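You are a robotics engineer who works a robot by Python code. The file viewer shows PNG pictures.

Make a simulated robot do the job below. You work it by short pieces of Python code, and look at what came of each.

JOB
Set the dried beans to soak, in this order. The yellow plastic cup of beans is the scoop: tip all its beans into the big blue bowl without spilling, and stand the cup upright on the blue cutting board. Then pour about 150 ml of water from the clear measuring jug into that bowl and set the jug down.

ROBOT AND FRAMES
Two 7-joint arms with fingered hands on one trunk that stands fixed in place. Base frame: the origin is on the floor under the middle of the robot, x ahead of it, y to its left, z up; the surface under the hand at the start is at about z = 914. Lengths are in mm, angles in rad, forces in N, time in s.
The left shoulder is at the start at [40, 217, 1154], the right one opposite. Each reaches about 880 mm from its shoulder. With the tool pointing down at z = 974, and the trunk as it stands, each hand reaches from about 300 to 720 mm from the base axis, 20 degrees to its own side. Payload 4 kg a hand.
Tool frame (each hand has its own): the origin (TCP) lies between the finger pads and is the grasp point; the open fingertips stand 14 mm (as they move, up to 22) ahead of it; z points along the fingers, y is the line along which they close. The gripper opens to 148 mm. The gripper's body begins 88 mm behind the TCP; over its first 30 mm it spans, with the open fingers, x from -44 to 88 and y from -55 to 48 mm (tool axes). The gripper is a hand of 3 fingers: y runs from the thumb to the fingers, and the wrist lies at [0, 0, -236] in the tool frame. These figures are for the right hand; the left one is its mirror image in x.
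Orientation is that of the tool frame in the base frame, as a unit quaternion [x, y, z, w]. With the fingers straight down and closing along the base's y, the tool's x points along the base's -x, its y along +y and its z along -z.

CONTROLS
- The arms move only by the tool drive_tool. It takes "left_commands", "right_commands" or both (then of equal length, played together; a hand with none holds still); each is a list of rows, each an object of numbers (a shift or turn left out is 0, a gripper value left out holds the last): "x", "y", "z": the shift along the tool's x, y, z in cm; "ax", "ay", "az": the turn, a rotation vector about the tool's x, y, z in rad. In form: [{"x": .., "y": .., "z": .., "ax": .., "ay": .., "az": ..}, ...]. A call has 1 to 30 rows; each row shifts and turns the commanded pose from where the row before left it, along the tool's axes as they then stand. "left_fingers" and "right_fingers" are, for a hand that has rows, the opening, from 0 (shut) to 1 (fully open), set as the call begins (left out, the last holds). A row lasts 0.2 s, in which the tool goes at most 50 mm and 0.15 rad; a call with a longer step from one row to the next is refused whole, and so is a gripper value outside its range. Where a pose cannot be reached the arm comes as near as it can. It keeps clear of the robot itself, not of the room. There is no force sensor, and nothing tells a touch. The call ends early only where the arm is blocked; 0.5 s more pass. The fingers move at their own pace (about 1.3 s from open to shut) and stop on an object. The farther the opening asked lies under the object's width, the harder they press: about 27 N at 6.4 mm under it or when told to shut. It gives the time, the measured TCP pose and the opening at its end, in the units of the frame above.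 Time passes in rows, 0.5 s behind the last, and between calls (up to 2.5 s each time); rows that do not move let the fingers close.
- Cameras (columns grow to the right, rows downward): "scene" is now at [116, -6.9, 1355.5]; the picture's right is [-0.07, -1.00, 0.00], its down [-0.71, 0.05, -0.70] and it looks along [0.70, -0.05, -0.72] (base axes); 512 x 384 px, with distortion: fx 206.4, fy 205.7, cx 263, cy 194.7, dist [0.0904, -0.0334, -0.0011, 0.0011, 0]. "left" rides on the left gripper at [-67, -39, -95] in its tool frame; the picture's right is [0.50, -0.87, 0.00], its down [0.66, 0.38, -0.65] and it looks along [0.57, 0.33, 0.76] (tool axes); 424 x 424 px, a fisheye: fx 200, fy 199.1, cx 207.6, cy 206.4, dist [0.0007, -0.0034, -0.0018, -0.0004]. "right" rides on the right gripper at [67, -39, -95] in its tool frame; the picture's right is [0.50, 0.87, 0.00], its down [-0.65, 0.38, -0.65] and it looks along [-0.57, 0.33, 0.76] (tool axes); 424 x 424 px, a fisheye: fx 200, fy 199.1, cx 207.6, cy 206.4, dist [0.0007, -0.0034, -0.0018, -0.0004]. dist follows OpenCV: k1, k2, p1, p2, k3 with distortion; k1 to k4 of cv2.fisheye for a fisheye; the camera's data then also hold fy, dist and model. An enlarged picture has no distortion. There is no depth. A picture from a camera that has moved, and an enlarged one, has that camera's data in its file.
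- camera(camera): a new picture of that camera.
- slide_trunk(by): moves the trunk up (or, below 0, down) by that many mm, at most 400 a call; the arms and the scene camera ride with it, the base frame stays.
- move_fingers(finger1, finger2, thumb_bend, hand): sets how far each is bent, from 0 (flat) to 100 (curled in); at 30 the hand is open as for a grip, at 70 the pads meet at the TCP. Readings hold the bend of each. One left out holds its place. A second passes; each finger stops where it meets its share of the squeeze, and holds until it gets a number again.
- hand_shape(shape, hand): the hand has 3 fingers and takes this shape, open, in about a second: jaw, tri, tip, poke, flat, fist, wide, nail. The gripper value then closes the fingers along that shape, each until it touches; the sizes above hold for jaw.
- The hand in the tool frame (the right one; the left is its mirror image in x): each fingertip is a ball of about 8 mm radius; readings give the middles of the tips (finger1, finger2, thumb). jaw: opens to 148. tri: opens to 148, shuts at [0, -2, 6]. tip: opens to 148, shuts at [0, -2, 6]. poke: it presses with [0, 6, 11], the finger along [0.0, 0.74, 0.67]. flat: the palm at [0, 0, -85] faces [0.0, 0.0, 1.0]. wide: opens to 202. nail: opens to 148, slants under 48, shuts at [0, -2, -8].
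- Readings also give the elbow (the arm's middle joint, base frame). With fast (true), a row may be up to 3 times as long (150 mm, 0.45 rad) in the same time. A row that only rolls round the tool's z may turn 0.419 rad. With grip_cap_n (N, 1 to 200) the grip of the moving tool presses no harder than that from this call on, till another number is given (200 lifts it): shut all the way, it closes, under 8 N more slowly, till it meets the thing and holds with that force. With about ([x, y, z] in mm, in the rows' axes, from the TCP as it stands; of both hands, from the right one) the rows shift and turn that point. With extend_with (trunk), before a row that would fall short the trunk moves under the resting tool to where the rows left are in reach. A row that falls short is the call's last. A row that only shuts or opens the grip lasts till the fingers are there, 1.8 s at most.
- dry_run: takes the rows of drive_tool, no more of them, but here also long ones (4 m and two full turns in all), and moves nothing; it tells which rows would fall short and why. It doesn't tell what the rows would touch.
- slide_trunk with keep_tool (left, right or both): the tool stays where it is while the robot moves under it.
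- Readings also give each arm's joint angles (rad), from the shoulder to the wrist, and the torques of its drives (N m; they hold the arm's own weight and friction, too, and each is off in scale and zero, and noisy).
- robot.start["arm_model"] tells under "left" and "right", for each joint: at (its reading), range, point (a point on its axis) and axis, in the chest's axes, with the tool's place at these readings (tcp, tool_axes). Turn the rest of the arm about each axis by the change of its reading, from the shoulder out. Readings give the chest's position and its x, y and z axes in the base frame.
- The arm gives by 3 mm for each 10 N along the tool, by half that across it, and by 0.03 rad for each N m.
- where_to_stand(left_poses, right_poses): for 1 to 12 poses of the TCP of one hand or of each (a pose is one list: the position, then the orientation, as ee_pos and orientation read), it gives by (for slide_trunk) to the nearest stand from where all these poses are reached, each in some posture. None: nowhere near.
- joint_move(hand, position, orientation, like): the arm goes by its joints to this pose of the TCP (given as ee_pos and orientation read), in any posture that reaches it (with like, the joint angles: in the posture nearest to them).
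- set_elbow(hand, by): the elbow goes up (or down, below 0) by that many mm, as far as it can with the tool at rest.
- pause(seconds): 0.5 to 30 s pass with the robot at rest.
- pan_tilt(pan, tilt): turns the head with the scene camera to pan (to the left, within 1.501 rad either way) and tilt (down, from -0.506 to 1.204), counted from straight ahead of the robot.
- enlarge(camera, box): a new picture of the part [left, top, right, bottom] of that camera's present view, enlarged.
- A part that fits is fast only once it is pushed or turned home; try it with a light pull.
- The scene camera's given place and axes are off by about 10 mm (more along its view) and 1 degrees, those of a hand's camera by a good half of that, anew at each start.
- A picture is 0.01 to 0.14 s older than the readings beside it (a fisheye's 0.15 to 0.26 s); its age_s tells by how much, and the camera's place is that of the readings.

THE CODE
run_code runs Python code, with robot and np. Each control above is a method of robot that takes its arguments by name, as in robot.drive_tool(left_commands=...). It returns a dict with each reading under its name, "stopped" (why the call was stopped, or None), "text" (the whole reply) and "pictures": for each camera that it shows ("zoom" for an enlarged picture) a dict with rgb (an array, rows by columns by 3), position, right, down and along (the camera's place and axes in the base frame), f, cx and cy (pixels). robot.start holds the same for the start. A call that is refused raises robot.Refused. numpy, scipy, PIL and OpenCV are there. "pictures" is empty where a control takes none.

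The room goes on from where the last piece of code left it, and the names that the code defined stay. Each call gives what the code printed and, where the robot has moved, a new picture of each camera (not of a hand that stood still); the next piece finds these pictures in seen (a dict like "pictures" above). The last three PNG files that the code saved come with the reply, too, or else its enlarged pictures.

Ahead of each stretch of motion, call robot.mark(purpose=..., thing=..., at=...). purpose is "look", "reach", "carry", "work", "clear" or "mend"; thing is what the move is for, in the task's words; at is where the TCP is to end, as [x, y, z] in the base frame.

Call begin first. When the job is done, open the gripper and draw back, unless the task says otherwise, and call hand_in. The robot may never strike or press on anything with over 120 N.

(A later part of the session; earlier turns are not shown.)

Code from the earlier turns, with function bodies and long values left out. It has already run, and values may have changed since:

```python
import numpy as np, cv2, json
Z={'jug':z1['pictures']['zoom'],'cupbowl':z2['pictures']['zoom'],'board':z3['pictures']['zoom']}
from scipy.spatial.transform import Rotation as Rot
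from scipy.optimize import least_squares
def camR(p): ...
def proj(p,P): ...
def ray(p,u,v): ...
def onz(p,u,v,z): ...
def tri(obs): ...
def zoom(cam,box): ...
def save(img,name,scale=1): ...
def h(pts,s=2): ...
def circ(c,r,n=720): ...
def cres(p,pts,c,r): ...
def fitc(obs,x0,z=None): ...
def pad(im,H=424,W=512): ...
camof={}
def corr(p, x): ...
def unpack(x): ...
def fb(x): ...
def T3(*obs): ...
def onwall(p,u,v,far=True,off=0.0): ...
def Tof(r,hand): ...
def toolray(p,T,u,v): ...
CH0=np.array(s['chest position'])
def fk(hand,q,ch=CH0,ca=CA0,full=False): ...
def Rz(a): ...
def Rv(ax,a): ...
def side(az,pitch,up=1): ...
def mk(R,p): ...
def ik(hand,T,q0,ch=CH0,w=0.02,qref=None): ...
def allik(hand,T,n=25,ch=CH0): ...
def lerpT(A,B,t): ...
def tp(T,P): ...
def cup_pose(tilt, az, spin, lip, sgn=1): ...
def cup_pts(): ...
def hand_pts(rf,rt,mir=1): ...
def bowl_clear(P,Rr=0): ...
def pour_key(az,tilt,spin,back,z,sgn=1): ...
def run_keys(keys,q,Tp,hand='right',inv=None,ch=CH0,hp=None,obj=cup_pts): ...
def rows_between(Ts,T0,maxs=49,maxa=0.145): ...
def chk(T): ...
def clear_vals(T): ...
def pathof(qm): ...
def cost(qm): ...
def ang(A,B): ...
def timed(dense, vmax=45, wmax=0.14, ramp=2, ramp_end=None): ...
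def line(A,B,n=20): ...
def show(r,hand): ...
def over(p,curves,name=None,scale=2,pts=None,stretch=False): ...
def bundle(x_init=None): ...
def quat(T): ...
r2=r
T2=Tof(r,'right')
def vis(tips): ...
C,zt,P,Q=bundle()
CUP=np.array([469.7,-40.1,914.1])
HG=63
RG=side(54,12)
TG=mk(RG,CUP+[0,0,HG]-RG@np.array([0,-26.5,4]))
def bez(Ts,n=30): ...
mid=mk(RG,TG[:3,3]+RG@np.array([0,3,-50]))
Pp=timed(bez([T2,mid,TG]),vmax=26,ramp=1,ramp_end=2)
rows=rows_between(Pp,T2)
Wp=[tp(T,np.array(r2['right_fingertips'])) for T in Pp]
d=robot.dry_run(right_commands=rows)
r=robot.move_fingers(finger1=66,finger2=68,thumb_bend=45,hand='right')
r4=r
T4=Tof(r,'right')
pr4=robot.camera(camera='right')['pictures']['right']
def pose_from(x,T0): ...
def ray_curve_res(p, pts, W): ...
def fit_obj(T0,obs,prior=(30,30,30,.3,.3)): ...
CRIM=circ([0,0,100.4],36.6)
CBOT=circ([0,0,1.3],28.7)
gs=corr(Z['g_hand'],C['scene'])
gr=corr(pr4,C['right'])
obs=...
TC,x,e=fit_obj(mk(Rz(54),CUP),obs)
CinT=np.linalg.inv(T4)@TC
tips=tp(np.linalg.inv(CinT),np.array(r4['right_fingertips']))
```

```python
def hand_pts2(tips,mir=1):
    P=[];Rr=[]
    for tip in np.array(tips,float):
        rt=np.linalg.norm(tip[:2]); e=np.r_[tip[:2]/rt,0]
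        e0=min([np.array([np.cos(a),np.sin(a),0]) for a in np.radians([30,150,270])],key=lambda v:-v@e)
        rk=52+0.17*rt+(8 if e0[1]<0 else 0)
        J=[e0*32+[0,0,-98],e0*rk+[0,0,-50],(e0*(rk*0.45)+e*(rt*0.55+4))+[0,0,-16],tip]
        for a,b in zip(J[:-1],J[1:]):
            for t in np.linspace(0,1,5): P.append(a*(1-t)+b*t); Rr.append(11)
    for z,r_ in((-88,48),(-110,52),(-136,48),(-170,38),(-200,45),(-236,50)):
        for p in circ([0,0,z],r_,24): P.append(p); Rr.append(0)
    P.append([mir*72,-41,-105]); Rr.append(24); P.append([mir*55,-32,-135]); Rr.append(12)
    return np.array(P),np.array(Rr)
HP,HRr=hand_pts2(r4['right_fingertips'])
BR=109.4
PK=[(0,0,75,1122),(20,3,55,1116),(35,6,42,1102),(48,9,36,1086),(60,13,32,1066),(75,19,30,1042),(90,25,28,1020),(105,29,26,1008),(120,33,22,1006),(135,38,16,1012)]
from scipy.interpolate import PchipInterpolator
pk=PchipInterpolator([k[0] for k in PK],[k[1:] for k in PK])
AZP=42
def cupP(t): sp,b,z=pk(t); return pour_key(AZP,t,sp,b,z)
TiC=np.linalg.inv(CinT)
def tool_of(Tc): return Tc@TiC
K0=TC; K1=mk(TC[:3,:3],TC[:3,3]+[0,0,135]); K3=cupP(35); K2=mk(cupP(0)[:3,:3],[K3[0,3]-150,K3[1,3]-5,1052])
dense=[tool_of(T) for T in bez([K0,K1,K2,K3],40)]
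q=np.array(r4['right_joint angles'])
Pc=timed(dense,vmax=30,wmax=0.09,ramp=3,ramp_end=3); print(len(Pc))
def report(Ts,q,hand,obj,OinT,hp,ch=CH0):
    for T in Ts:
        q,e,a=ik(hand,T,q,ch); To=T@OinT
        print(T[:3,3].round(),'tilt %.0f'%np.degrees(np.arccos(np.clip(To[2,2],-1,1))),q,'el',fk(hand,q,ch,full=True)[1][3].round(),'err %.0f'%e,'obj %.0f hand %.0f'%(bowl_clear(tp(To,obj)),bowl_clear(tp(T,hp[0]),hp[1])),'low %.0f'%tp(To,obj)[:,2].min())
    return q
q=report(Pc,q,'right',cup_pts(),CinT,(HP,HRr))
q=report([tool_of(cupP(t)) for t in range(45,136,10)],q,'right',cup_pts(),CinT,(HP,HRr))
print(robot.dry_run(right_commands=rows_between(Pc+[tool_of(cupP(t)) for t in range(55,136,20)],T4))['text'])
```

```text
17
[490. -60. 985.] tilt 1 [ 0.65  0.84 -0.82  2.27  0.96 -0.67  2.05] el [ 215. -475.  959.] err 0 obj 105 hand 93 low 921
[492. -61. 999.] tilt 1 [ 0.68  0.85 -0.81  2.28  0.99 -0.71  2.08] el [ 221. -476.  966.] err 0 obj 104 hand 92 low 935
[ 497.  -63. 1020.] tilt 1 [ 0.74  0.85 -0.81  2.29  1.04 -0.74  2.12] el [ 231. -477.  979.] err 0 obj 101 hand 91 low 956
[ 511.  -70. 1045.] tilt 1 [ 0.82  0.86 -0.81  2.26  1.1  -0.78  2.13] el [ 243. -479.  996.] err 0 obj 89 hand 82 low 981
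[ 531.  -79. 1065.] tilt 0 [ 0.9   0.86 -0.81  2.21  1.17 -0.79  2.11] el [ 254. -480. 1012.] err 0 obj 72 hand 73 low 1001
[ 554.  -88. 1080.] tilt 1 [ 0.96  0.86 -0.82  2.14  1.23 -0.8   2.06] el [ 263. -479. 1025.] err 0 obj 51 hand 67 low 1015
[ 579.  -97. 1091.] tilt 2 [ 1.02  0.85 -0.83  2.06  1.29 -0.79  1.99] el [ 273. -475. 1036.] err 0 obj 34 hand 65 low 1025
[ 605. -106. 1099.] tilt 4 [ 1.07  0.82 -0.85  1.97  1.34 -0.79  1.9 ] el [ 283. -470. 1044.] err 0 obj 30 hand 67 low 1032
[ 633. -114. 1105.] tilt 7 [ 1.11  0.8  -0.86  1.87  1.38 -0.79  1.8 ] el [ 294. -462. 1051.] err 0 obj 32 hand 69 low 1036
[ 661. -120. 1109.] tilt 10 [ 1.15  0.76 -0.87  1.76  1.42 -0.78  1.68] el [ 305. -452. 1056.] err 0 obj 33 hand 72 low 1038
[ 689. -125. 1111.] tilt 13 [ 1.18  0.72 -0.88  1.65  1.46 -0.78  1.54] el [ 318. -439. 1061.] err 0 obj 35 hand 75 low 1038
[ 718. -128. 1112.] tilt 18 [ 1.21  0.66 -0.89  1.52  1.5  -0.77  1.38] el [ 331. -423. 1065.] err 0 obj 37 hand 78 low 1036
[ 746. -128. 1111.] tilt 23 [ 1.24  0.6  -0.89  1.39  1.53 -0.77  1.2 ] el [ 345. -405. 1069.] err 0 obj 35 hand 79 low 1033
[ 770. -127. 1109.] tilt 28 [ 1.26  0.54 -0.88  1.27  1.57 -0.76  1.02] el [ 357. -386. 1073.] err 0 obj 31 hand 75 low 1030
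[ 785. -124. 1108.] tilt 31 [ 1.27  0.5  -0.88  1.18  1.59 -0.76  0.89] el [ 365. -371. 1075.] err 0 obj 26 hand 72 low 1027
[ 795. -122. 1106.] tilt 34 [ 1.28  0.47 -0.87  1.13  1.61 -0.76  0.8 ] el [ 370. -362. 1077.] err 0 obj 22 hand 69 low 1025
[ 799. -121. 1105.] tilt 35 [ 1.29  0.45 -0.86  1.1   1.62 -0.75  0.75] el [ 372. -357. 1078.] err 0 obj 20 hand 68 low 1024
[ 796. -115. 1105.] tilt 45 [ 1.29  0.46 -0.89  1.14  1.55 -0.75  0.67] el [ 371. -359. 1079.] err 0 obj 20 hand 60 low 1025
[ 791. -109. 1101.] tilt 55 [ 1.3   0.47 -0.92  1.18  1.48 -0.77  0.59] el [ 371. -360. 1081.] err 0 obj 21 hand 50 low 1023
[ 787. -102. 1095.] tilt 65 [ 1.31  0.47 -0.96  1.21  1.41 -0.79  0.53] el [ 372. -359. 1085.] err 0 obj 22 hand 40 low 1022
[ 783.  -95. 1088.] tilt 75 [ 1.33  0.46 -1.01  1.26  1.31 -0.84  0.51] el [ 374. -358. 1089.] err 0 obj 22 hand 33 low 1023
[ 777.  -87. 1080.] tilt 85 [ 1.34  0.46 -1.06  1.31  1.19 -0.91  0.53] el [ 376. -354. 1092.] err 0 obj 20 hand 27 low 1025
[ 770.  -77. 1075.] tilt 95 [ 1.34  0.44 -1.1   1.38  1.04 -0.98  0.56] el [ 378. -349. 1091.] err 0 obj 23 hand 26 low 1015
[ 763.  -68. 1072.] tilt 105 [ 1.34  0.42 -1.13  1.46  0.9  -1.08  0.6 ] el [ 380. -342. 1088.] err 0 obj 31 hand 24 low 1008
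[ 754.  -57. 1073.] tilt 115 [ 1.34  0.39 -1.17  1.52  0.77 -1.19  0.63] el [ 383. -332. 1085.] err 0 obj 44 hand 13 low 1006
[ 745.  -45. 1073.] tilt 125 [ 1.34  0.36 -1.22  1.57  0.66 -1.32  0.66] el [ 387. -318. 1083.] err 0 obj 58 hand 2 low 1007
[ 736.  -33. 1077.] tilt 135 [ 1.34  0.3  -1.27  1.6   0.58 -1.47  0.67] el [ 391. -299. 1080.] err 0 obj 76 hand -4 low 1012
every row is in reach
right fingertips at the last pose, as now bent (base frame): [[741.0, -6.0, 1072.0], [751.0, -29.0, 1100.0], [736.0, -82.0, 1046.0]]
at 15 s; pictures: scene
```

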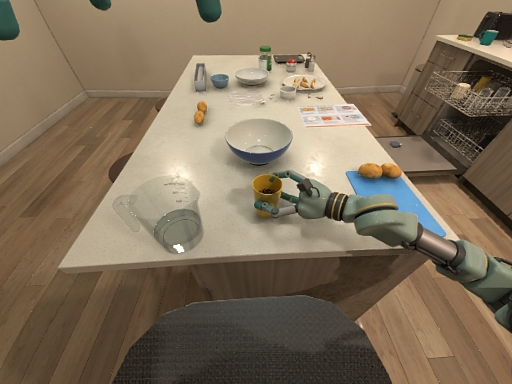

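```python
robot.mark(purpose='carry',thing='yellow plastic cup of beans',at=[float(v) for v in Pc[-1][:3,3].round()])
r=robot.drive_tool(right_commands=rows_between(Pc,T4)); show(r,'right'); r5=r; T5=Tof(r,'right'); print(np.linalg.inv(Pc[-1])@T5)
Z['c5']=zoom('scene',[215,85,345,185]); pr5=robot.camera(camera='right')['pictures']['right']
BRIM=circ(Q['bowl'][:3],Q['bowl'][3],60)
over(corr(Z['c5'],C['scene']),[tp(T5@CinT,CRIM[::18]),tp(T5@CinT,CBOT[::18]),BRIM],'a.png')
over(corr(pr5,C['right']),[tp(T5@CinT,CRIM[::18]),tp(T5@CinT,CBOT[::18]),BRIM],'b.png')
```

```text
t 19.2 stopped None
  ee_pos [799.5, -120.6, 1107.0]
  orientation [0.62, 0.484, 0.618, -0.009]
  opening 64.9
  bend [59.0, 60.0, 45.0]
  fingertips [[18.4, 20.3, 9.6], [-18.1, 16.5, 9.7], [0.1, -58.1, 5.8]]
  joint angles [1.299, 0.471, -0.89, 1.124, 1.611, -0.735, 0.785]
  joint torques [23.72, 1.55, 6.27, 3.26, 0.27, 1.09, 0.09]
  elbow [369.5, -363.5, 1077.5]
  chest [6.1, -1.3, 1151.4]
[[ 1.   -0.    0.    1.31]
 [ 0.    1.    0.01  0.94]
 [-0.   -0.01  1.   -0.21]
 [ 0.    0.    0.    1.  ]]
at 19 s; pictures: scene, right, a.png, b.png
```

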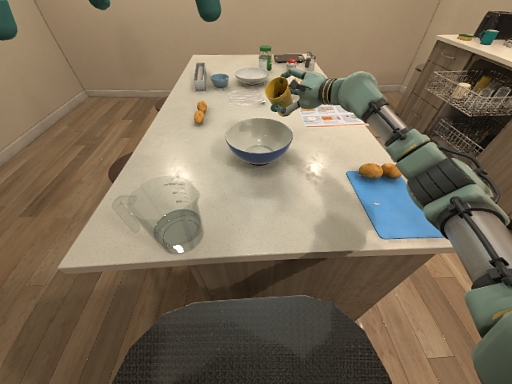

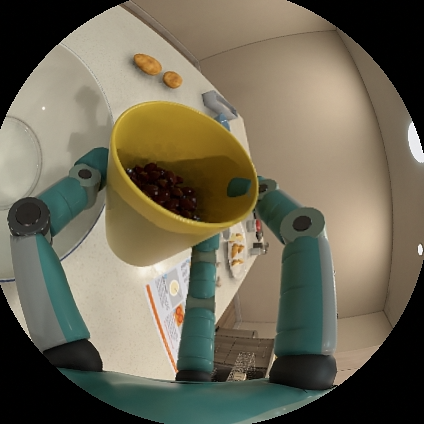

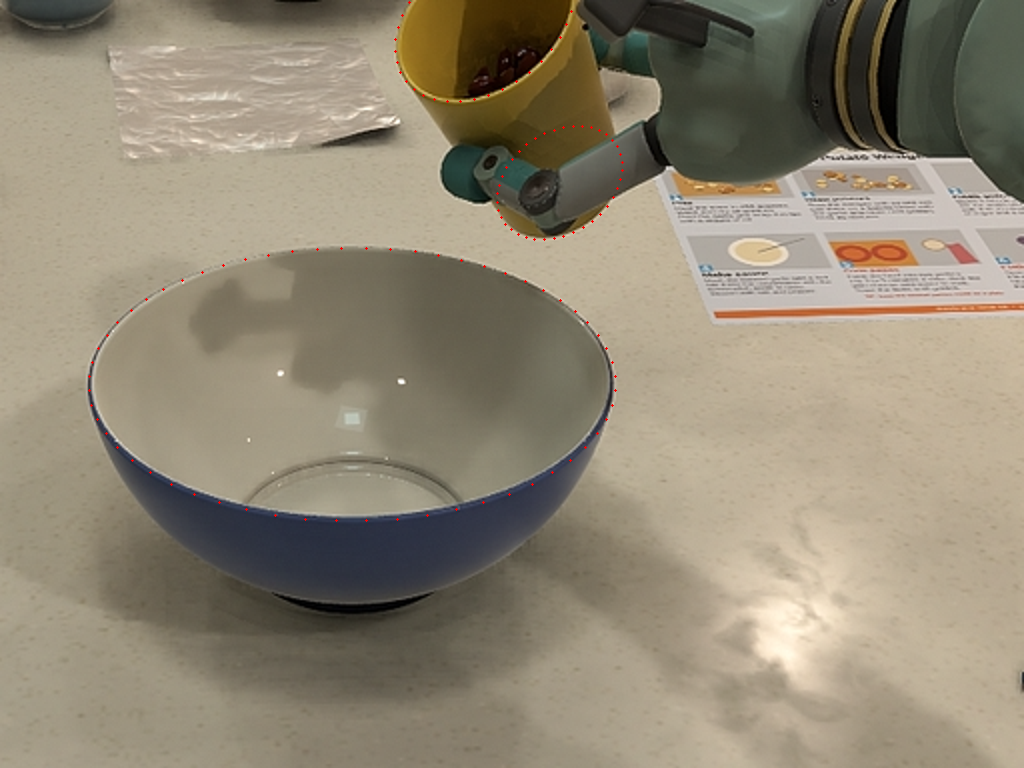

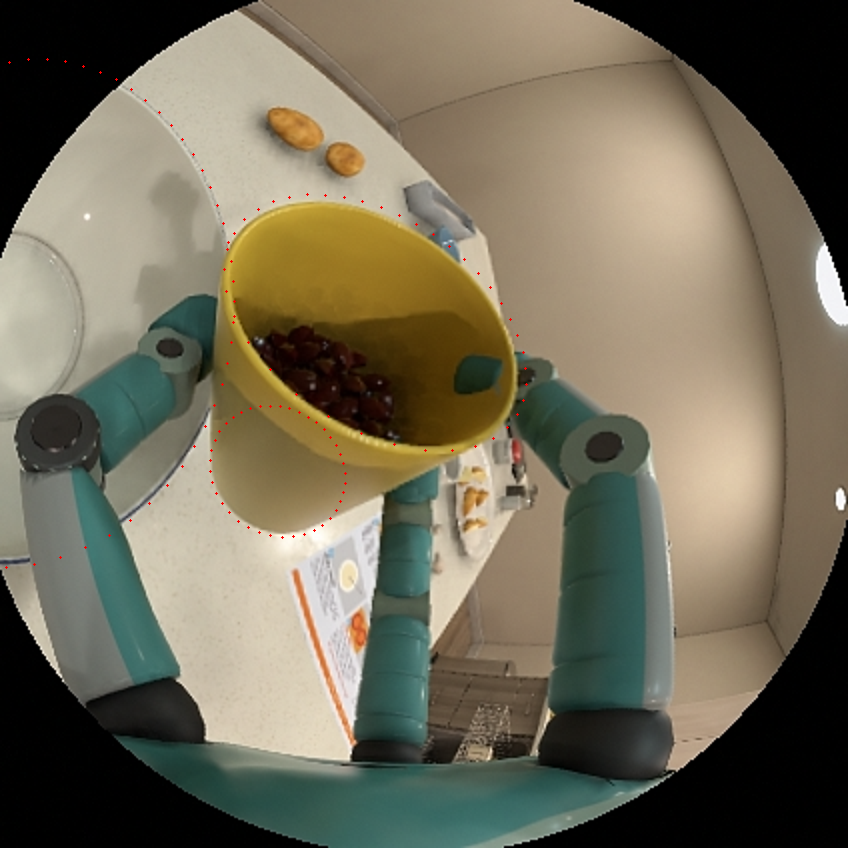

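```python
for t,b in ((90,28),(105,26),(120,22),(132,18)):
    for sp in (20,28,36,44,52):
        row=[]
        for z in (1000,1010,1020,1030):
            Tc=pour_key(AZP,t,sp,b,z); T=tool_of(Tc)
            row.append('%4.0f/%3.0f'%(bowl_clear(tp(T,HP),HRr),bowl_clear(tp(Tc,cup_pts()))))
        print(t,sp,row)
```

```text
90 20 ['  14/  2', '  17/ 11', '  23/ 21', '  31/ 31']
90 28 ['  15/  2', '  21/ 11', '  29/ 21', '  36/ 31']
90 36 ['  20/  2', '  26/ 11', '  31/ 21', '  38/ 31']
90 44 ['  23/  2', '  28/ 11', '  34/ 21', '  40/ 31']
90 52 ['  25/  2', '  29/ 11', '  34/ 21', '  41/ 31']
105 20 ['   3/ 23', '  13/ 33', '  22/ 42', '  32/ 51']
105 28 ['  15/ 23', '  25/ 33', '  34/ 42', '  44/ 51']
105 36 ['  27/ 23', '  34/ 33', '  40/ 42', '  47/ 51']
105 44 ['  32/ 23', '  37/ 33', '  43/ 42', '  50/ 51']
105 52 ['  35/ 23', '  39/ 33', '  45/ 42', '  52/ 51']
120 20 [' -15/ 46', '  -6/ 54', '   4/ 62', '  14/ 70']
120 28 ['  -5/ 46', '   4/ 54', '  14/ 62', '  24/ 70']
120 36 ['   5/ 46', '  15/ 54', '  25/ 62', '  34/ 70']
120 44 ['  15/ 46', '  24/ 54', '  34/ 62', '  44/ 70']
120 52 ['  24/ 46', '  34/ 54', '  44/ 62', '  54/ 70']
132 20 [' -22/ 63', ' -20/ 70', ' -12/ 77', '  -2/ 84']
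132 28 [' -23/ 63', ' -13/ 70', '  -3/ 77', '   7/ 84']
132 36 [' -14/ 63', '  -4/ 70', '   6/ 77', '  16/ 84']
132 44 ['  -5/ 63', '   5/ 70', '  14/ 77', '  24/ 84']
132 52 ['   2/ 63', '  12/ 70', '  22/ 77', '  32/ 84']
at 19 s; pictures: none, as the robot has not moved
```

```python
PK=[(0,0,75,1122),(20,3,55,1116),(35,6,42,1102),(48,10,36,1084),(60,14,33,1064),(75,20,31,1039),(90,27,29,1017),(105,34,26,1006),(120,40,22,1012),(132,44,18,1026)]
pk=PchipInterpolator([k[0] for k in PK],[k[1:] for k in PK])
Tcmd=Pc[-1]
tl=[37,41,46,51,56,60.5,64.5,68,71,74,77,80,82.5,85,87.5,90,92.5,95,97,98.5]
Pp=[tool_of(cupP(t)) for t in tl]; rows=rows_between(Pp,Tcmd)
print(max(np.linalg.norm([w['ax'],w['ay'],w['az']]) for w in rows))
Pall=Pp[3::4]+[tool_of(cupP(t)) for t in (110,120,132)]
report(Pall,np.array(r5['right_joint angles']),'right',cup_pts(),CinT,(HP,HRr))
d=robot.dry_run(right_commands=rows_between(Pall,Tcmd)); print(d['text'])
if 'every row is in reach' in d['text']:
    robot.mark(purpose='work',thing='tip the beans into the big blue bowl',at=[float(v) for v in tool_of(cupP(132))[:3,3].round()])
    r=robot.drive_tool(right_commands=rows); show(r,'right'); Tcmd=Pp[-1]; T6=Tof(r,'right'); print(np.linalg.inv(Tcmd)@T6)
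    z=zoom('scene',[200,85,330,185]); save(z['rgb'],'a.png',2)
```

```text
0.0918479590416535
[ 794. -112. 1101.] tilt 51 [ 1.31  0.47 -0.93  1.14  1.55 -0.76  0.59] el [ 372. -359. 1085.] err 0 obj 19 hand 52 low 1022
[ 787. -101. 1090.] tilt 68 [ 1.33  0.47 -1.    1.21  1.41 -0.81  0.51] el [ 373. -359. 1090.] err 0 obj 20 hand 36 low 1020
[ 781.  -91. 1081.] tilt 80 [ 1.35  0.46 -1.06  1.27  1.28 -0.87  0.5 ] el [ 376. -356. 1096.] err 0 obj 18 hand 28 low 1021
[ 775.  -82. 1074.] tilt 90 [ 1.37  0.44 -1.11  1.32  1.16 -0.96  0.54] el [ 379. -350. 1100.] err 0 obj 18 hand 25 low 1017
[ 769.  -74. 1070.] tilt 98 [ 1.39  0.42 -1.16  1.37  1.06 -1.06  0.58] el [ 383. -342. 1104.] err 0 obj 22 hand 27 low 1009
[ 760.  -61. 1071.] tilt 110 [ 1.42  0.38 -1.22  1.44  0.94 -1.23  0.64] el [ 389. -326. 1111.] err 0 obj 37 hand 27 low 1007
[ 752.  -50. 1078.] tilt 120 [ 1.44  0.33 -1.27  1.48  0.86 -1.39  0.69] el [ 394. -309. 1116.] err 0 obj 55 hand 22 low 1012
[ 741.  -37. 1090.] tilt 132 [ 1.46  0.27 -1.33  1.52  0.77 -1.57  0.73] el [ 400. -286. 1120.] err 0 obj 81 hand 20 low 1026
every row is in reach
right fingertips at the last pose, as now bent (base frame): [[748.0, -11.0, 1086.0], [759.0, -33.0, 1112.0], [735.0, -86.0, 1060.0]]
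t 23.6 stopped None
  ee_pos [766.5, -73.0, 1072.0]
  orientation [0.358, 0.774, 0.383, 0.354]
  opening 64.9
  bend [59.0, 60.0, 45.0]
  fingertips [[19.1, 20.3, 9.2], [-18.1, 16.5, 9.7], [0.1, -58.1, 5.8]]
  joint angles [1.401, 0.435, -1.162, 1.407, 1.058, -1.075, 0.609]
  joint torques [22.99, 0.08, 7.16, 0.99, -0.49, 0.53, 0.01]
  elbow [380.0, -345.7, 1105.7]
  chest [6.0, -1.0, 1151.9]
[[ 1.   -0.01  0.    1.23]
 [ 0.01  1.    0.    1.4 ]
 [-0.   -0.    1.   -2.84]
 [ 0.    0.    0.    1.  ]]
at 24 s; pictures: scene, right, a.png
```

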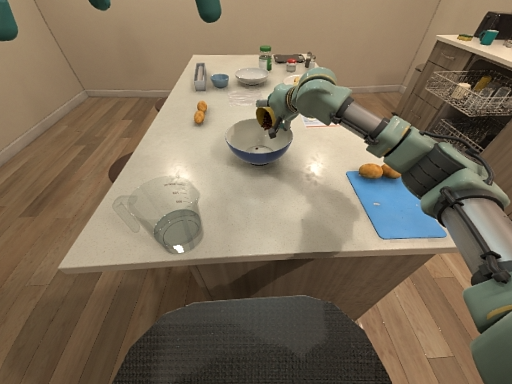

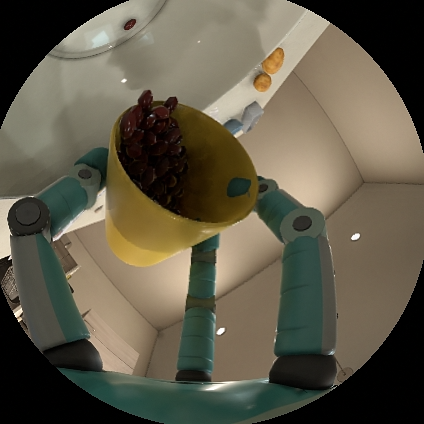

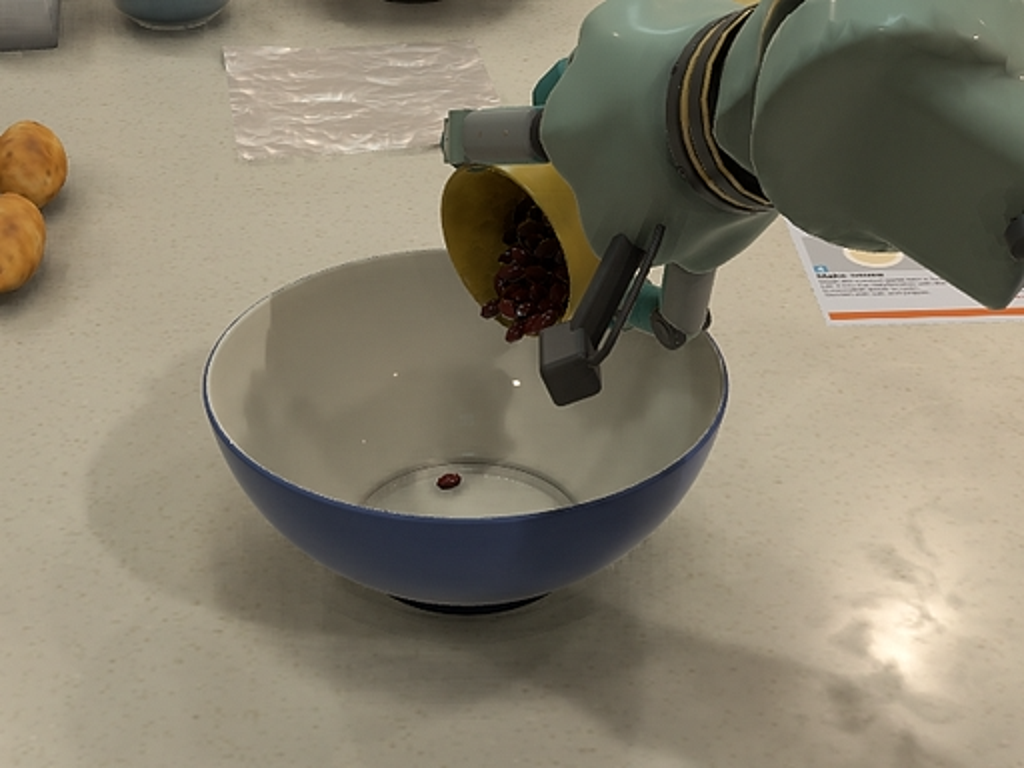

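```python
tl=[99.5,100.7,102,103.3,104.6,106,107.4,108.8,110.2,111.7,113.3,115,117,119,121.5,124,126.5,129,131,132]
Pp=[tool_of(cupP(t)) for t in tl]; rows=rows_between(Pp,Tcmd)
r=robot.drive_tool(right_commands=rows); show(r,'right'); Tcmd=Pp[-1]; T7=Tof(r,'right'); r7=r; print(np.linalg.inv(Tcmd)@T7)
z=zoom('scene',[200,85,330,185]); save(z['rgb'],'a.png',2)
pr7=robot.camera(camera='right')['pictures']['right']; save(pr7['rgb'],'b.png',2)
```

```text
t 31.7 stopped None
  ee_pos [741.5, -36.1, 1091.5]
  orientation [0.236, 0.786, 0.17, 0.545]
  opening 64.8
  bend [59.0, 60.0, 45.0]
  fingertips [[19.1, 20.3, 9.2], [-17.2, 18.1, 9.7], [0.1, -58.1, 5.8]]
  joint angles [1.468, 0.276, -1.328, 1.539, 0.789, -1.588, 0.742]
  joint torques [20.92, 0.35, 7.23, 0.69, -0.81, -0.01, -0.07]
  elbow [397.9, -290.6, 1122.8]
  chest [5.1, 0.7, 1152.3]
[[ 1.   -0.01  0.   -0.59]
 [ 0.01  1.    0.    1.1 ]
 [-0.   -0.    1.   -0.12]
 [ 0.    0.    0.    1.  ]]
at 32 s; pictures: scene, right, a.png, b.png
```

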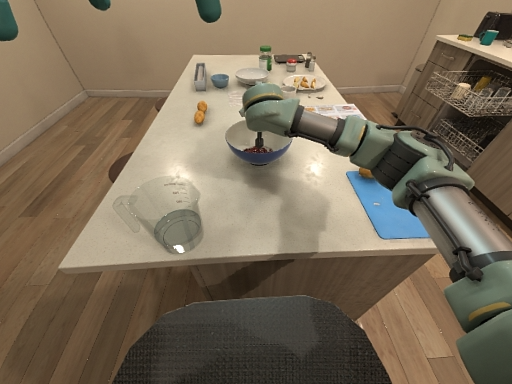

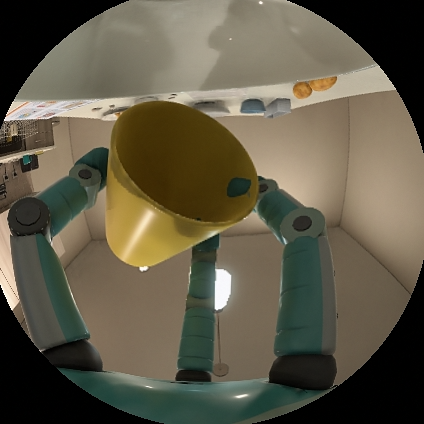

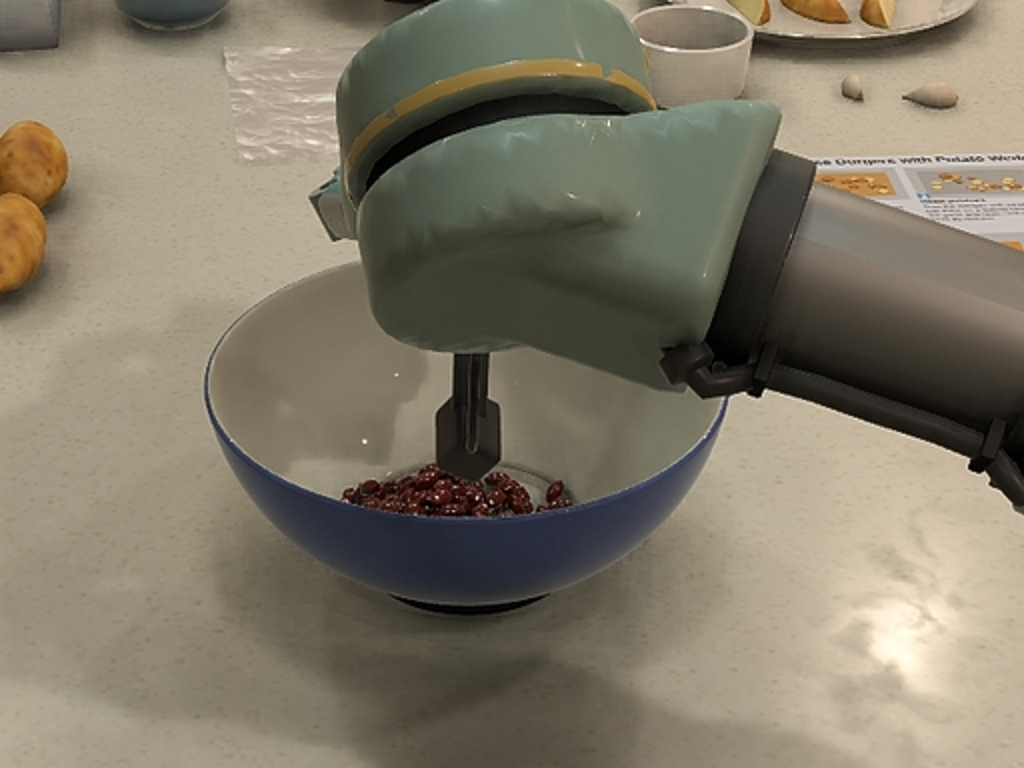

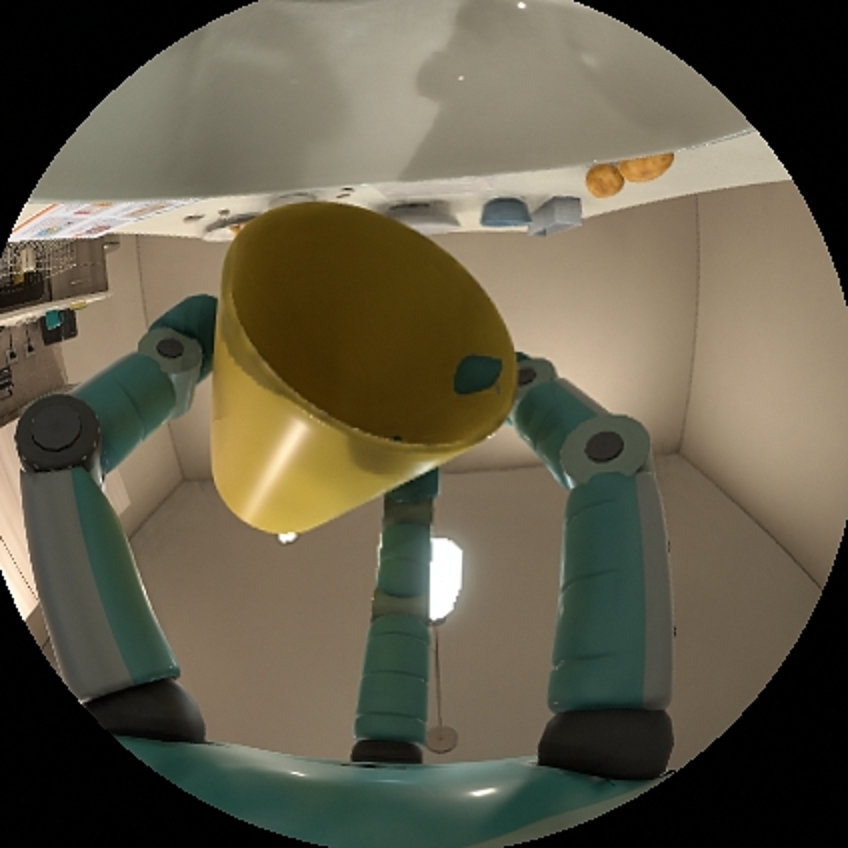

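```python
ZC={k:corr(p,C[camof[k]]) for k,p in Z.items() if k in camof}
for uv in [(88,88),(198,313),(404,303)]: print('board',onz(ZC['board'],*uv,920))
print('potato',tri([(ZC['board'],167,89),(ZC['rB'],252,366)])[0],tri([(ZC['board'],233,88),(ZC['rB'],202,339)])[0])
print('thick',onz(ZC['sR'],230,203,920),onz(ZC['sR'],230,207.5,914),onz(ZC['sR'],230,203,918))
SPOT=np.array([442,-396,920.])
Khov=mk(Rz(38),SPOT+[0,0,22])
K0=Tcmd@CinT
def ctr(T): return T@mk(np.eye(3),[0,0,60])
def unc(T): return T@mk(np.eye(3),[0,0,-60])
Ts0=tool_of(K0); Te=tool_of(Khov)
ps=[Ts0[:3,3],Ts0[:3,3]+[-10,-40,60],Te[:3,3]+[40,20,170],Te[:3,3]]
dense=[]
for t in np.linspace(0,1,60):
    p=(1-t)**3*ps[0]+3*t*(1-t)**2*ps[1]+3*t*t*(1-t)*ps[2]+t**3*ps[3]
    u=min(1,t/0.8); u=u*(2-u)*0.5+u*0.5 if u<1 else 1
    dense.append(mk(lerpT(Ts0,Te,u)[:3,:3],p))
Pb=timed(dense,vmax=36,wmax=0.14,ramp=2,ramp_end=3); print(len(Pb))
report(Pb,np.array(r7['right_joint angles']),'right',cup_pts(),CinT,(HP,HRr))
print(robot.dry_run(right_commands=rows_between(Pb,Tcmd))['text'])
```

```text
board [ 624.14 -314.69  920.  ]
board [ 369.26 -309.09  920.  ]
board [ 368.79 -464.56  920.  ]
potato [ 596.74 -375.55  938.54] [ 588.29 -432.85  944.02]
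thick [ 370.29 -387.41  920.  ] [ 371.28 -391.13  914.  ] [ 371.48 -389.14  918.  ]
24
[ 741.  -38. 1092.] tilt 130 [ 1.46  0.27 -1.32  1.52  0.79 -1.57  0.75] el [ 400. -288. 1121.] err 0 obj 81 hand 24 low 1027
[ 740.  -41. 1096.] tilt 125 [ 1.46  0.28 -1.28  1.53  0.83 -1.57  0.79] el [ 399. -291. 1121.] err 0 obj 81 hand 32 low 1030
[ 737.  -47. 1101.] tilt 118 [ 1.45  0.3  -1.23  1.54  0.89 -1.57  0.86] el [ 397. -299. 1121.] err 0 obj 80 hand 45 low 1035
[ 733.  -55. 1106.] tilt 111 [ 1.44  0.33 -1.18  1.56  0.95 -1.57  0.92] el [ 395. -309. 1120.] err 0 obj 77 hand 59 low 1042
[ 727.  -64. 1111.] tilt 103 [ 1.43  0.36 -1.13  1.58  1.   -1.57  0.99] el [ 391. -320. 1118.] err 0 obj 74 hand 60 low 1049
[ 720.  -75. 1116.] tilt 96 [ 1.42  0.4  -1.08  1.61  1.06 -1.56  1.06] el [ 387. -334. 1116.] err 0 obj 69 hand 58 low 1057
[ 712.  -88. 1121.] tilt 88 [ 1.4   0.44 -1.03  1.65  1.12 -1.56  1.14] el [ 381. -350. 1113.] err 0 obj 65 hand 57 low 1065
[ 702. -103. 1125.] tilt 81 [ 1.39  0.49 -0.98  1.69  1.18 -1.54  1.21] el [ 372. -368. 1109.] err 0 obj 62 hand 58 low 1066
[ 691. -119. 1128.] tilt 73 [ 1.36  0.55 -0.94  1.73  1.24 -1.52  1.28] el [ 362. -388. 1105.] err 0 obj 61 hand 60 low 1063
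[ 678. -138. 1131.] tilt 66 [ 1.33  0.62 -0.89  1.78  1.3  -1.49  1.35] el [ 349. -409. 1100.] err 0 obj 63 hand 65 low 1061
[ 664. -158. 1134.] tilt 58 [ 1.3   0.69 -0.84  1.83  1.36 -1.45  1.42] el [ 333. -432. 1094.] err 0 obj 69 hand 74 low 1059
[ 648. -180. 1135.] tilt 51 [ 1.26  0.77 -0.78  1.87  1.42 -1.39  1.47] el [ 312. -455. 1088.] err 0 obj 80 hand 89 low 1057
[ 630. -204. 1136.] tilt 43 [ 1.2   0.85 -0.72  1.92  1.48 -1.32  1.52] el [ 288. -479. 1082.] err 0 obj 96 hand 108 low 1055
[ 611. -229. 1134.] tilt 36 [ 1.12  0.95 -0.66  1.96  1.54 -1.24  1.55] el [ 258. -503. 1077.] err 0 obj 117 hand 131 low 1054
[ 590. -257. 1131.] tilt 28 [ 1.03  1.05 -0.59  1.99  1.61 -1.12  1.56] el [ 221. -526. 1075.] err 0 obj 140 hand 157 low 1052
[ 569. -283. 1126.] tilt 21 [ 0.91  1.17 -0.52  2.01  1.69 -0.98  1.53] el [ 181. -547. 1078.] err 0 obj 166 hand 184 low 1049
[ 548. -310. 1119.] tilt 15 [ 0.75  1.29 -0.44  2.02  1.79 -0.8   1.45] el [ 138. -565. 1091.] err 0 obj 192 hand 210 low 1045
[ 527. -335. 1108.] tilt 8 [ 0.54  1.45 -0.39  2.02  1.99 -0.57  1.24] el [  94. -578. 1122.] err 0 obj 218 hand 237 low 1038
[ 507. -360. 1094.] tilt 3 [ 0.64  1.62 -0.69  2.02  2.58 -0.35  0.65] el [  60. -583. 1168.] err 0 obj 244 hand 262 low 1028
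[ 488. -381. 1075.] tilt 0 [ 1.23  1.67 -1.35  2.    2.86 -0.39  0.38] el [  36. -583. 1163.] err 0 obj 270 hand 286 low 1012
[ 471. -399. 1051.] tilt 0 [ 1.75  1.73 -1.89  1.98  2.86 -0.47  0.35] el [  15. -582. 1140.] err 0 obj 292 hand 306 low 988
[ 460. -409. 1030.] tilt 0 [ 1.96  1.77 -2.12  1.96  2.86 -0.52  0.31] el [   4. -580. 1122.] err 0 obj 305 hand 318 low 966
[ 455. -413. 1014.] tilt 0 [ 2.06  1.8  -2.24  1.95  2.86 -0.54  0.28] el [  -1. -578. 1110.] err 0 obj 310 hand 323 low 950
[ 453. -414. 1005.] tilt 0 [ 2.11  1.81 -2.3   1.94  2.86 -0.54  0.26] el [  -3. -577. 1104.] err 0 obj 312 hand 326 low 942
every row is in reach
right fingertips at the last pose, as now bent (base frame): [[475.0, -422.0, 1022.0], [469.0, -426.0, 985.0], [421.0, -366.0, 1002.0]]
at 32 s; pictures: scene
```

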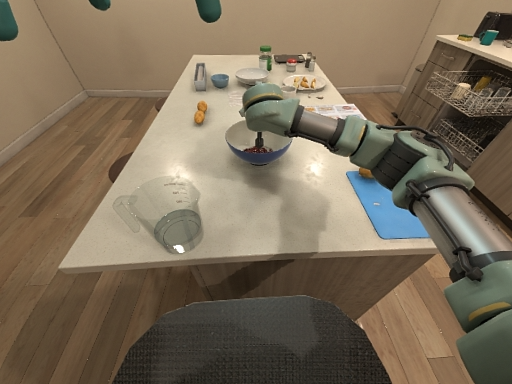

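```python
def back_path(az,spot=SPOT):
    Te=tool_of(mk(Rz(az),spot+[0,0,22]))
    ps=[Ts0[:3,3],Ts0[:3,3]+[-10,-40,55],Te[:3,3]+[40,20,140],Te[:3,3]]
    dense=[]
    for t in np.linspace(0,1,60):
        p=(1-t)**3*ps[0]+3*t*(1-t)**2*ps[1]+3*t*t*(1-t)*ps[2]+t**3*ps[3]
        u=min(1,t/0.8); u=u*(2-u)*0.5+u*0.5 if u<1 else 1
        dense.append(mk(lerpT(Ts0,Te,u)[:3,:3],p))
    return timed(dense,vmax=36,wmax=0.14,ramp=2,ramp_end=3)
for az in (5,14):
    Pb=back_path(az); print(az,len(Pb))
    report(Pb[1::2]+[Pb[-1]],np.array(r7['right_joint angles']),'right',cup_pts(),CinT,(HP,HRr))
```

```text
5 24
[ 740.  -41. 1095.] tilt 126 [ 1.44  0.28 -1.29  1.54  0.78 -1.58  0.83] el [ 399. -290. 1115.] err 0 obj 81 hand 27 low 1029
[ 733.  -54. 1104.] tilt 113 [ 1.39  0.31 -1.18  1.6   0.78 -1.6   1.03] el [ 394. -302. 1101.] err 0 obj 77 hand 44 low 1038
[ 721.  -74. 1112.] tilt 99 [ 1.33  0.35 -1.07  1.69  0.79 -1.64  1.24] el [ 386. -319. 1083.] err 0 obj 67 hand 51 low 1050
[ 703. -100. 1118.] tilt 84 [ 1.25  0.41 -0.96  1.8   0.8  -1.69  1.45] el [ 375. -340. 1062.] err 0 obj 57 hand 48 low 1062
[ 679. -134. 1123.] tilt 69 [ 1.16  0.47 -0.83  1.93  0.84 -1.74  1.67] el [ 357. -364. 1040.] err 0 obj 56 hand 50 low 1054
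[ 649. -174. 1125.] tilt 54 [ 1.06  0.56 -0.69  2.08  0.89 -1.78  1.9 ] el [ 333. -393. 1018.] err 0 obj 70 hand 65 low 1047
[ 613. -221. 1122.] tilt 39 [ 0.93  0.66 -0.53  2.22  0.95 -1.78  2.12] el [ 296. -429.  998.] err 0 obj 103 hand 98 low 1041
[ 570. -275. 1114.] tilt 24 [ 0.75  0.79 -0.32  2.35  1.01 -1.71  2.32] el [ 241. -471.  981.] err 0 obj 152 hand 148 low 1036
[ 526. -329. 1098.] tilt 11 [ 0.44  0.88  0.    2.44  1.07 -1.59  2.42] el [ 169. -498.  956.] err 0 obj 206 hand 203 low 1026
[ 483. -378. 1070.] tilt 0 [ 0.11  0.8   0.4   2.47  1.16 -1.47  2.35] el [  96. -486.  912.] err 0 obj 260 hand 257 low 1007
[ 451. -410. 1029.] tilt 0 [-0.12  0.68  0.62  2.45  1.24 -1.32  2.07] el [  33. -460.  880.] err 0 obj 302 hand 296 low 966
[ 441. -417. 1005.] tilt 0 [-0.19  0.61  0.66  2.42  1.25 -1.25  1.94] el [  11. -441.  866.] err 0 obj 312 hand 307 low 942
[ 441. -417. 1005.] tilt 0 [-0.19  0.61  0.66  2.42  1.25 -1.25  1.94] el [  11. -441.  866.] err 0 obj 312 hand 307 low 942
14 24
[ 740.  -41. 1095.] tilt 126 [ 1.44  0.28 -1.29  1.54  0.79 -1.58  0.82] el [ 399. -291. 1117.] err 0 obj 81 hand 28 low 1029
[ 733.  -54. 1104.] tilt 112 [ 1.4   0.32 -1.18  1.59  0.82 -1.59  1.  ] el [ 394. -304. 1106.] err 0 obj 76 hand 47 low 1038
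[ 721.  -74. 1112.] tilt 98 [ 1.35  0.37 -1.08  1.67  0.86 -1.62  1.2 ] el [ 387. -324. 1092.] err 0 obj 66 hand 53 low 1051
[ 703. -101. 1118.] tilt 83 [ 1.29  0.44 -0.97  1.78  0.9  -1.64  1.4 ] el [ 374. -350. 1075.] err 0 obj 57 hand 48 low 1062
[ 679. -134. 1123.] tilt 69 [ 1.21  0.53 -0.85  1.91  0.96 -1.66  1.61] el [ 355. -381. 1058.] err 0 obj 56 hand 52 low 1053
[ 649. -175. 1125.] tilt 54 [ 1.12  0.64 -0.73  2.04  1.01 -1.65  1.83] el [ 326. -419. 1041.] err 0 obj 70 hand 68 low 1047
[ 613. -223. 1122.] tilt 39 [ 0.99  0.78 -0.58  2.18  1.07 -1.58  2.03] el [ 281. -462. 1025.] err 0 obj 104 hand 103 low 1041
[ 571. -277. 1114.] tilt 24 [ 0.76  0.95 -0.37  2.29  1.1  -1.43  2.2 ] el [ 214. -508. 1015.] err 0 obj 153 hand 154 low 1035
[ 528. -329. 1098.] tilt 11 [ 0.37  1.04  0.03  2.35  1.15 -1.26  2.25] el [ 136. -531.  991.] err 0 obj 207 hand 209 low 1026
[ 486. -378. 1070.] tilt 0 [-0.    0.91  0.46  2.36  1.31 -1.19  2.12] el [  68. -514.  941.] err 0 obj 260 hand 262 low 1006
[ 454. -410. 1029.] tilt 0 [-0.21  0.78  0.66  2.33  1.44 -1.12  1.84] el [  14. -488.  909.] err 0 obj 302 hand 301 low 966
[ 445. -417. 1005.] tilt 0 [-0.26  0.72  0.68  2.31  1.46 -1.08  1.72] el [  -4. -472.  895.] err 0 obj 312 hand 312 low 942
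[ 445. -417. 1005.] tilt 0 [-0.26  0.72  0.68  2.31  1.46 -1.08  1.72] el [  -4. -472.  895.] err 0 obj 312 hand 312 low 942
at 32 s; pictures: none, as the robot has not moved
```

```python
Pb=back_path(12); rows=rows_between(Pb,Tcmd)
d=robot.dry_run(right_commands=rows); print(d['text'])
if 'every row is in reach' in d['text']:
    robot.mark(purpose='carry',thing='yellow plastic cup to the blue cutting board',at=[float(v) for v in (Pb[-1][:3,3]-[0,0,22]).round()])
    r=robot.drive_tool(right_commands=rows); show(r,'right'); Tcmd=Pb[-1]; T8=Tof(r,'right'); r8=r; print(np.linalg.inv(Tcmd)@T8)
    Z['c8']=zoom('scene',[370,150,490,245]); pr8=robot.camera(camera='right')['pictures']['right']
    over(corr(Z['c8'],C['scene']),[tp(T8@CinT,CRIM[::18]),tp(T8@CinT,CBOT[::18])],'a.png')
    over(corr(pr8,C['right']),[tp(T8@CinT,CRIM[::18]),tp(T8@CinT,CBOT[::18]),circ(SPOT,29,30)],'b.png',pts=np.array([P['cb'],P['cs']]))
    z=zoom('scene',[190,100,330,200]); save(z['rgb'],'c.png',2)
```

```text
every row is in reach
right fingertips at the last pose, as now bent (base frame): [[461.0, -434.0, 1022.0], [454.0, -435.0, 985.0], [437.0, -360.0, 1003.0]]
t 37.7 stopped None
  ee_pos [443.1, -416.5, 1007.7]
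  orientation [0.778, 0.089, 0.62, -0.057]
  opening 64.7
  bend [59.0, 60.0, 45.0]
  fingertips [[18.4, 19.5, 9.3], [-17.2, 18.1, 9.7], [0.5, -57.0, 4.8]]
  joint angles [-0.454, 0.88, 0.653, 2.344, 1.23, -0.812, 1.887]
  joint torques [2.43, 10.54, 5.23, 2.13, 0.01, 1.0, 0.01]
  elbow [-36.4, -509.1, 946.9]
  chest [3.0, -2.0, 1152.5]
[[ 1.   -0.    0.    2.03]
 [ 0.    1.    0.   -0.58]
 [-0.   -0.    1.   -1.13]
 [ 0.    0.    0.    1.  ]]
at 38 s; pictures: scene, right, a.png, b.png, c.png
```

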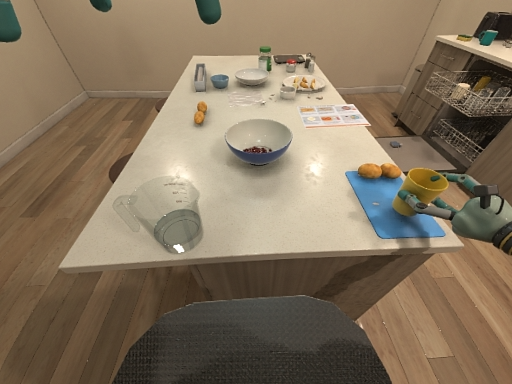

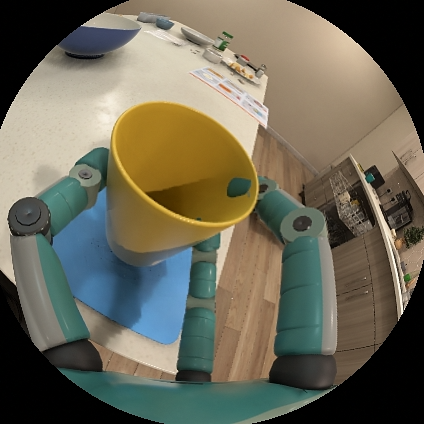

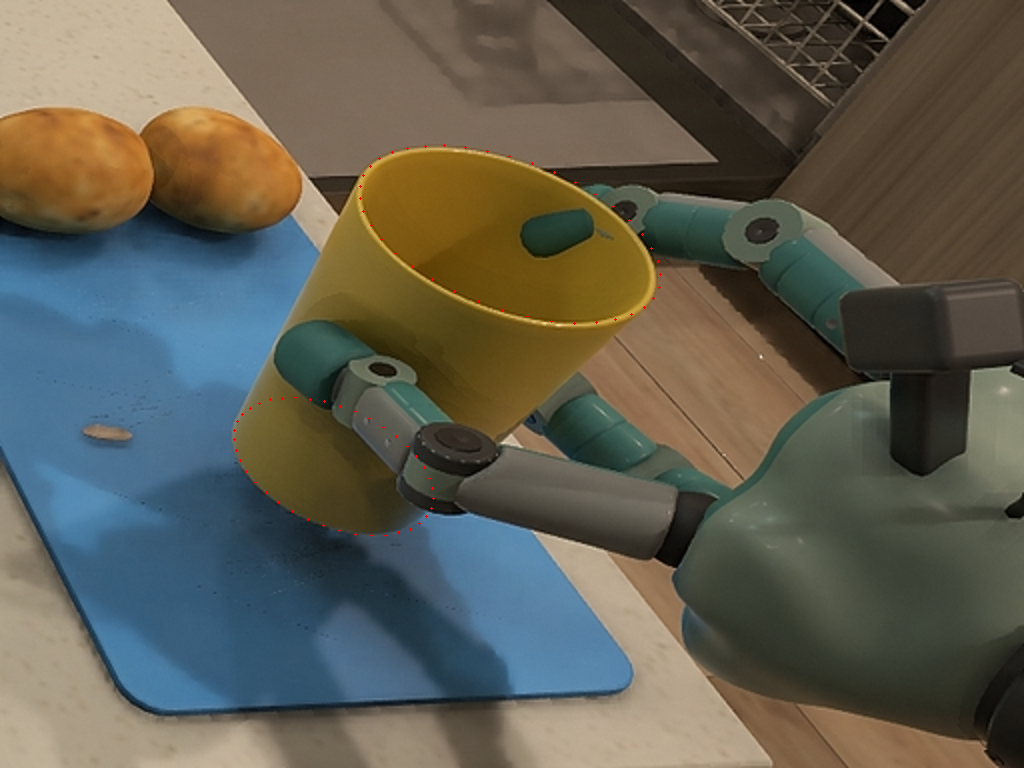

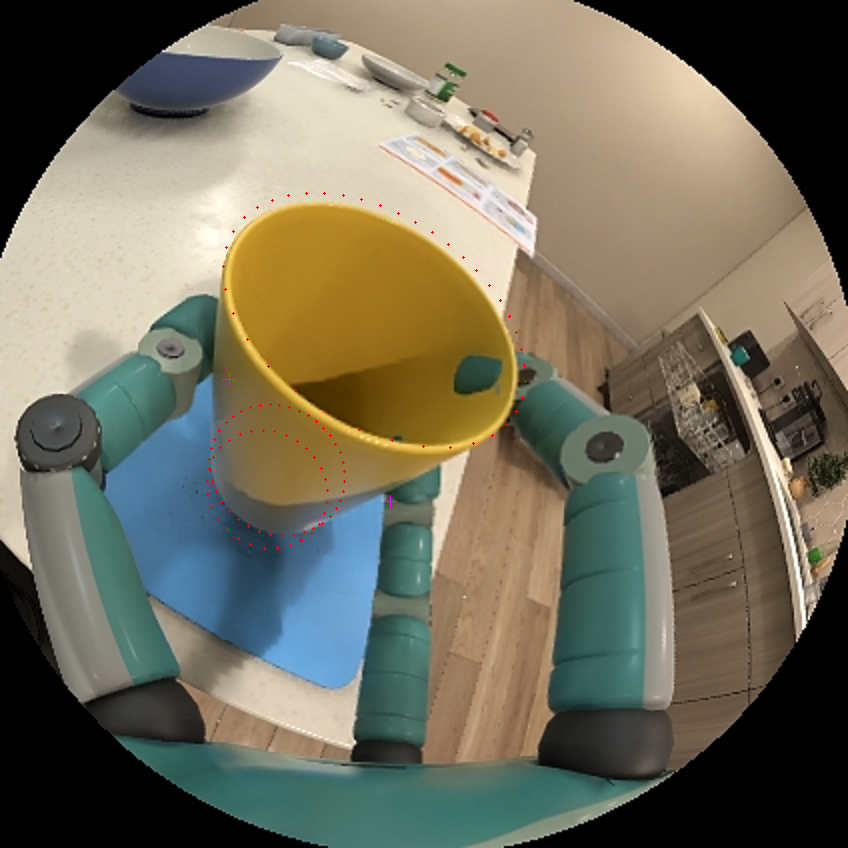

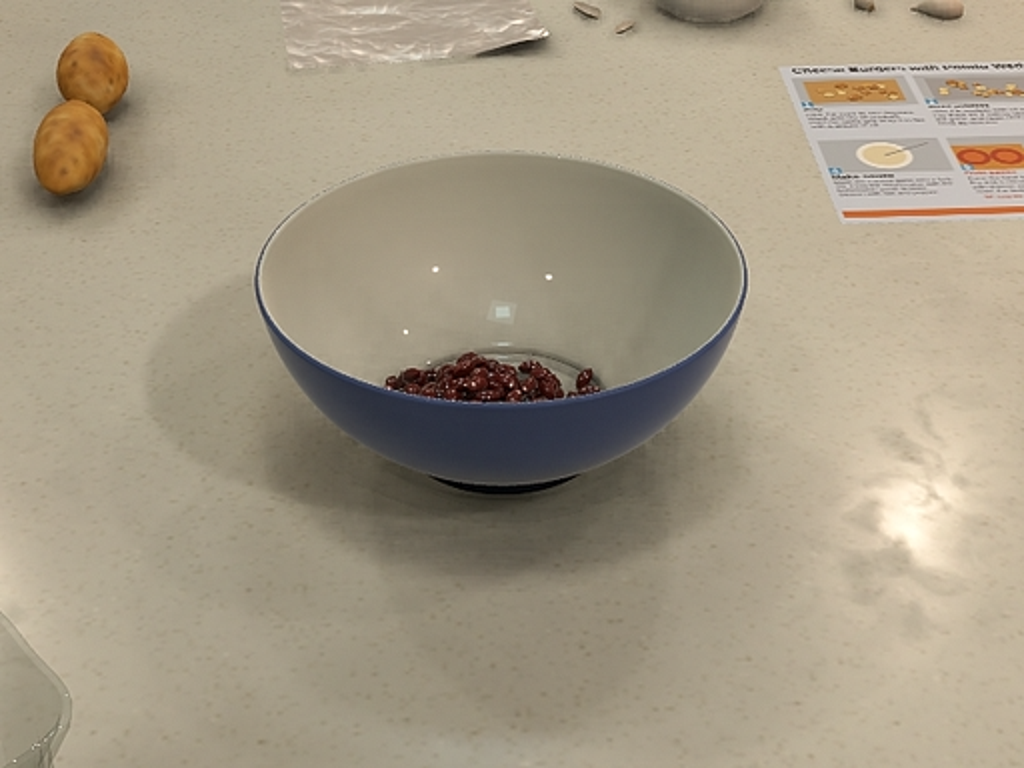

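```python
Cn=T8@CinT; print(Cn)
dz=Cn[2,3]-918.8
Pd=[mk(Tcmd[:3,:3],Tcmd[:3,3]-[0,0,dz*f]) for f in (0.25,0.55,0.78,0.92,1.0)]
r=robot.drive_tool(right_commands=rows_between(Pd,Tcmd)); show(r,'right'); Tcmd=Pd[-1]; T9=Tof(r,'right'); print((T9@CinT)[:3])
Z['c9']=zoom('scene',[370,160,480,245])
over(corr(Z['c9'],C['scene']),[tp(T9@CinT,CRIM[::18]),tp(T9@CinT,CBOT[::18])],'a.png')
```

```text
[[   0.98   -0.21   -0.    441.44]
 [   0.21    0.98   -0.   -395.44]
 [   0.      0.      1.    944.24]
 [   0.      0.      0.      1.  ]]
t 39.0 stopped None
  ee_pos [445.7, -416.3, 983.7]
  orientation [0.776, 0.087, 0.622, -0.06]
  opening 64.8
  bend [59.0, 60.0, 45.0]
  fingertips [[19.0, 20.1, 8.8], [-17.3, 18.4, 9.5], [0.5, -57.0, 4.8]]
  joint angles [-0.459, 0.838, 0.6, 2.302, 1.211, -0.747, 1.794]
  joint torques [0.27, 9.58, 3.38, 1.17, 0.02, -0.32, -0.21]
  elbow [-39.6, -498.5, 936.2]
  chest [2.7, -1.3, 1152.6]
[[   0.98   -0.21   -0.01  444.33]
 [   0.21    0.98   -0.01 -394.75]
 [   0.01    0.01    1.    920.4 ]]
at 39 s; pictures: scene, right, a.png
```

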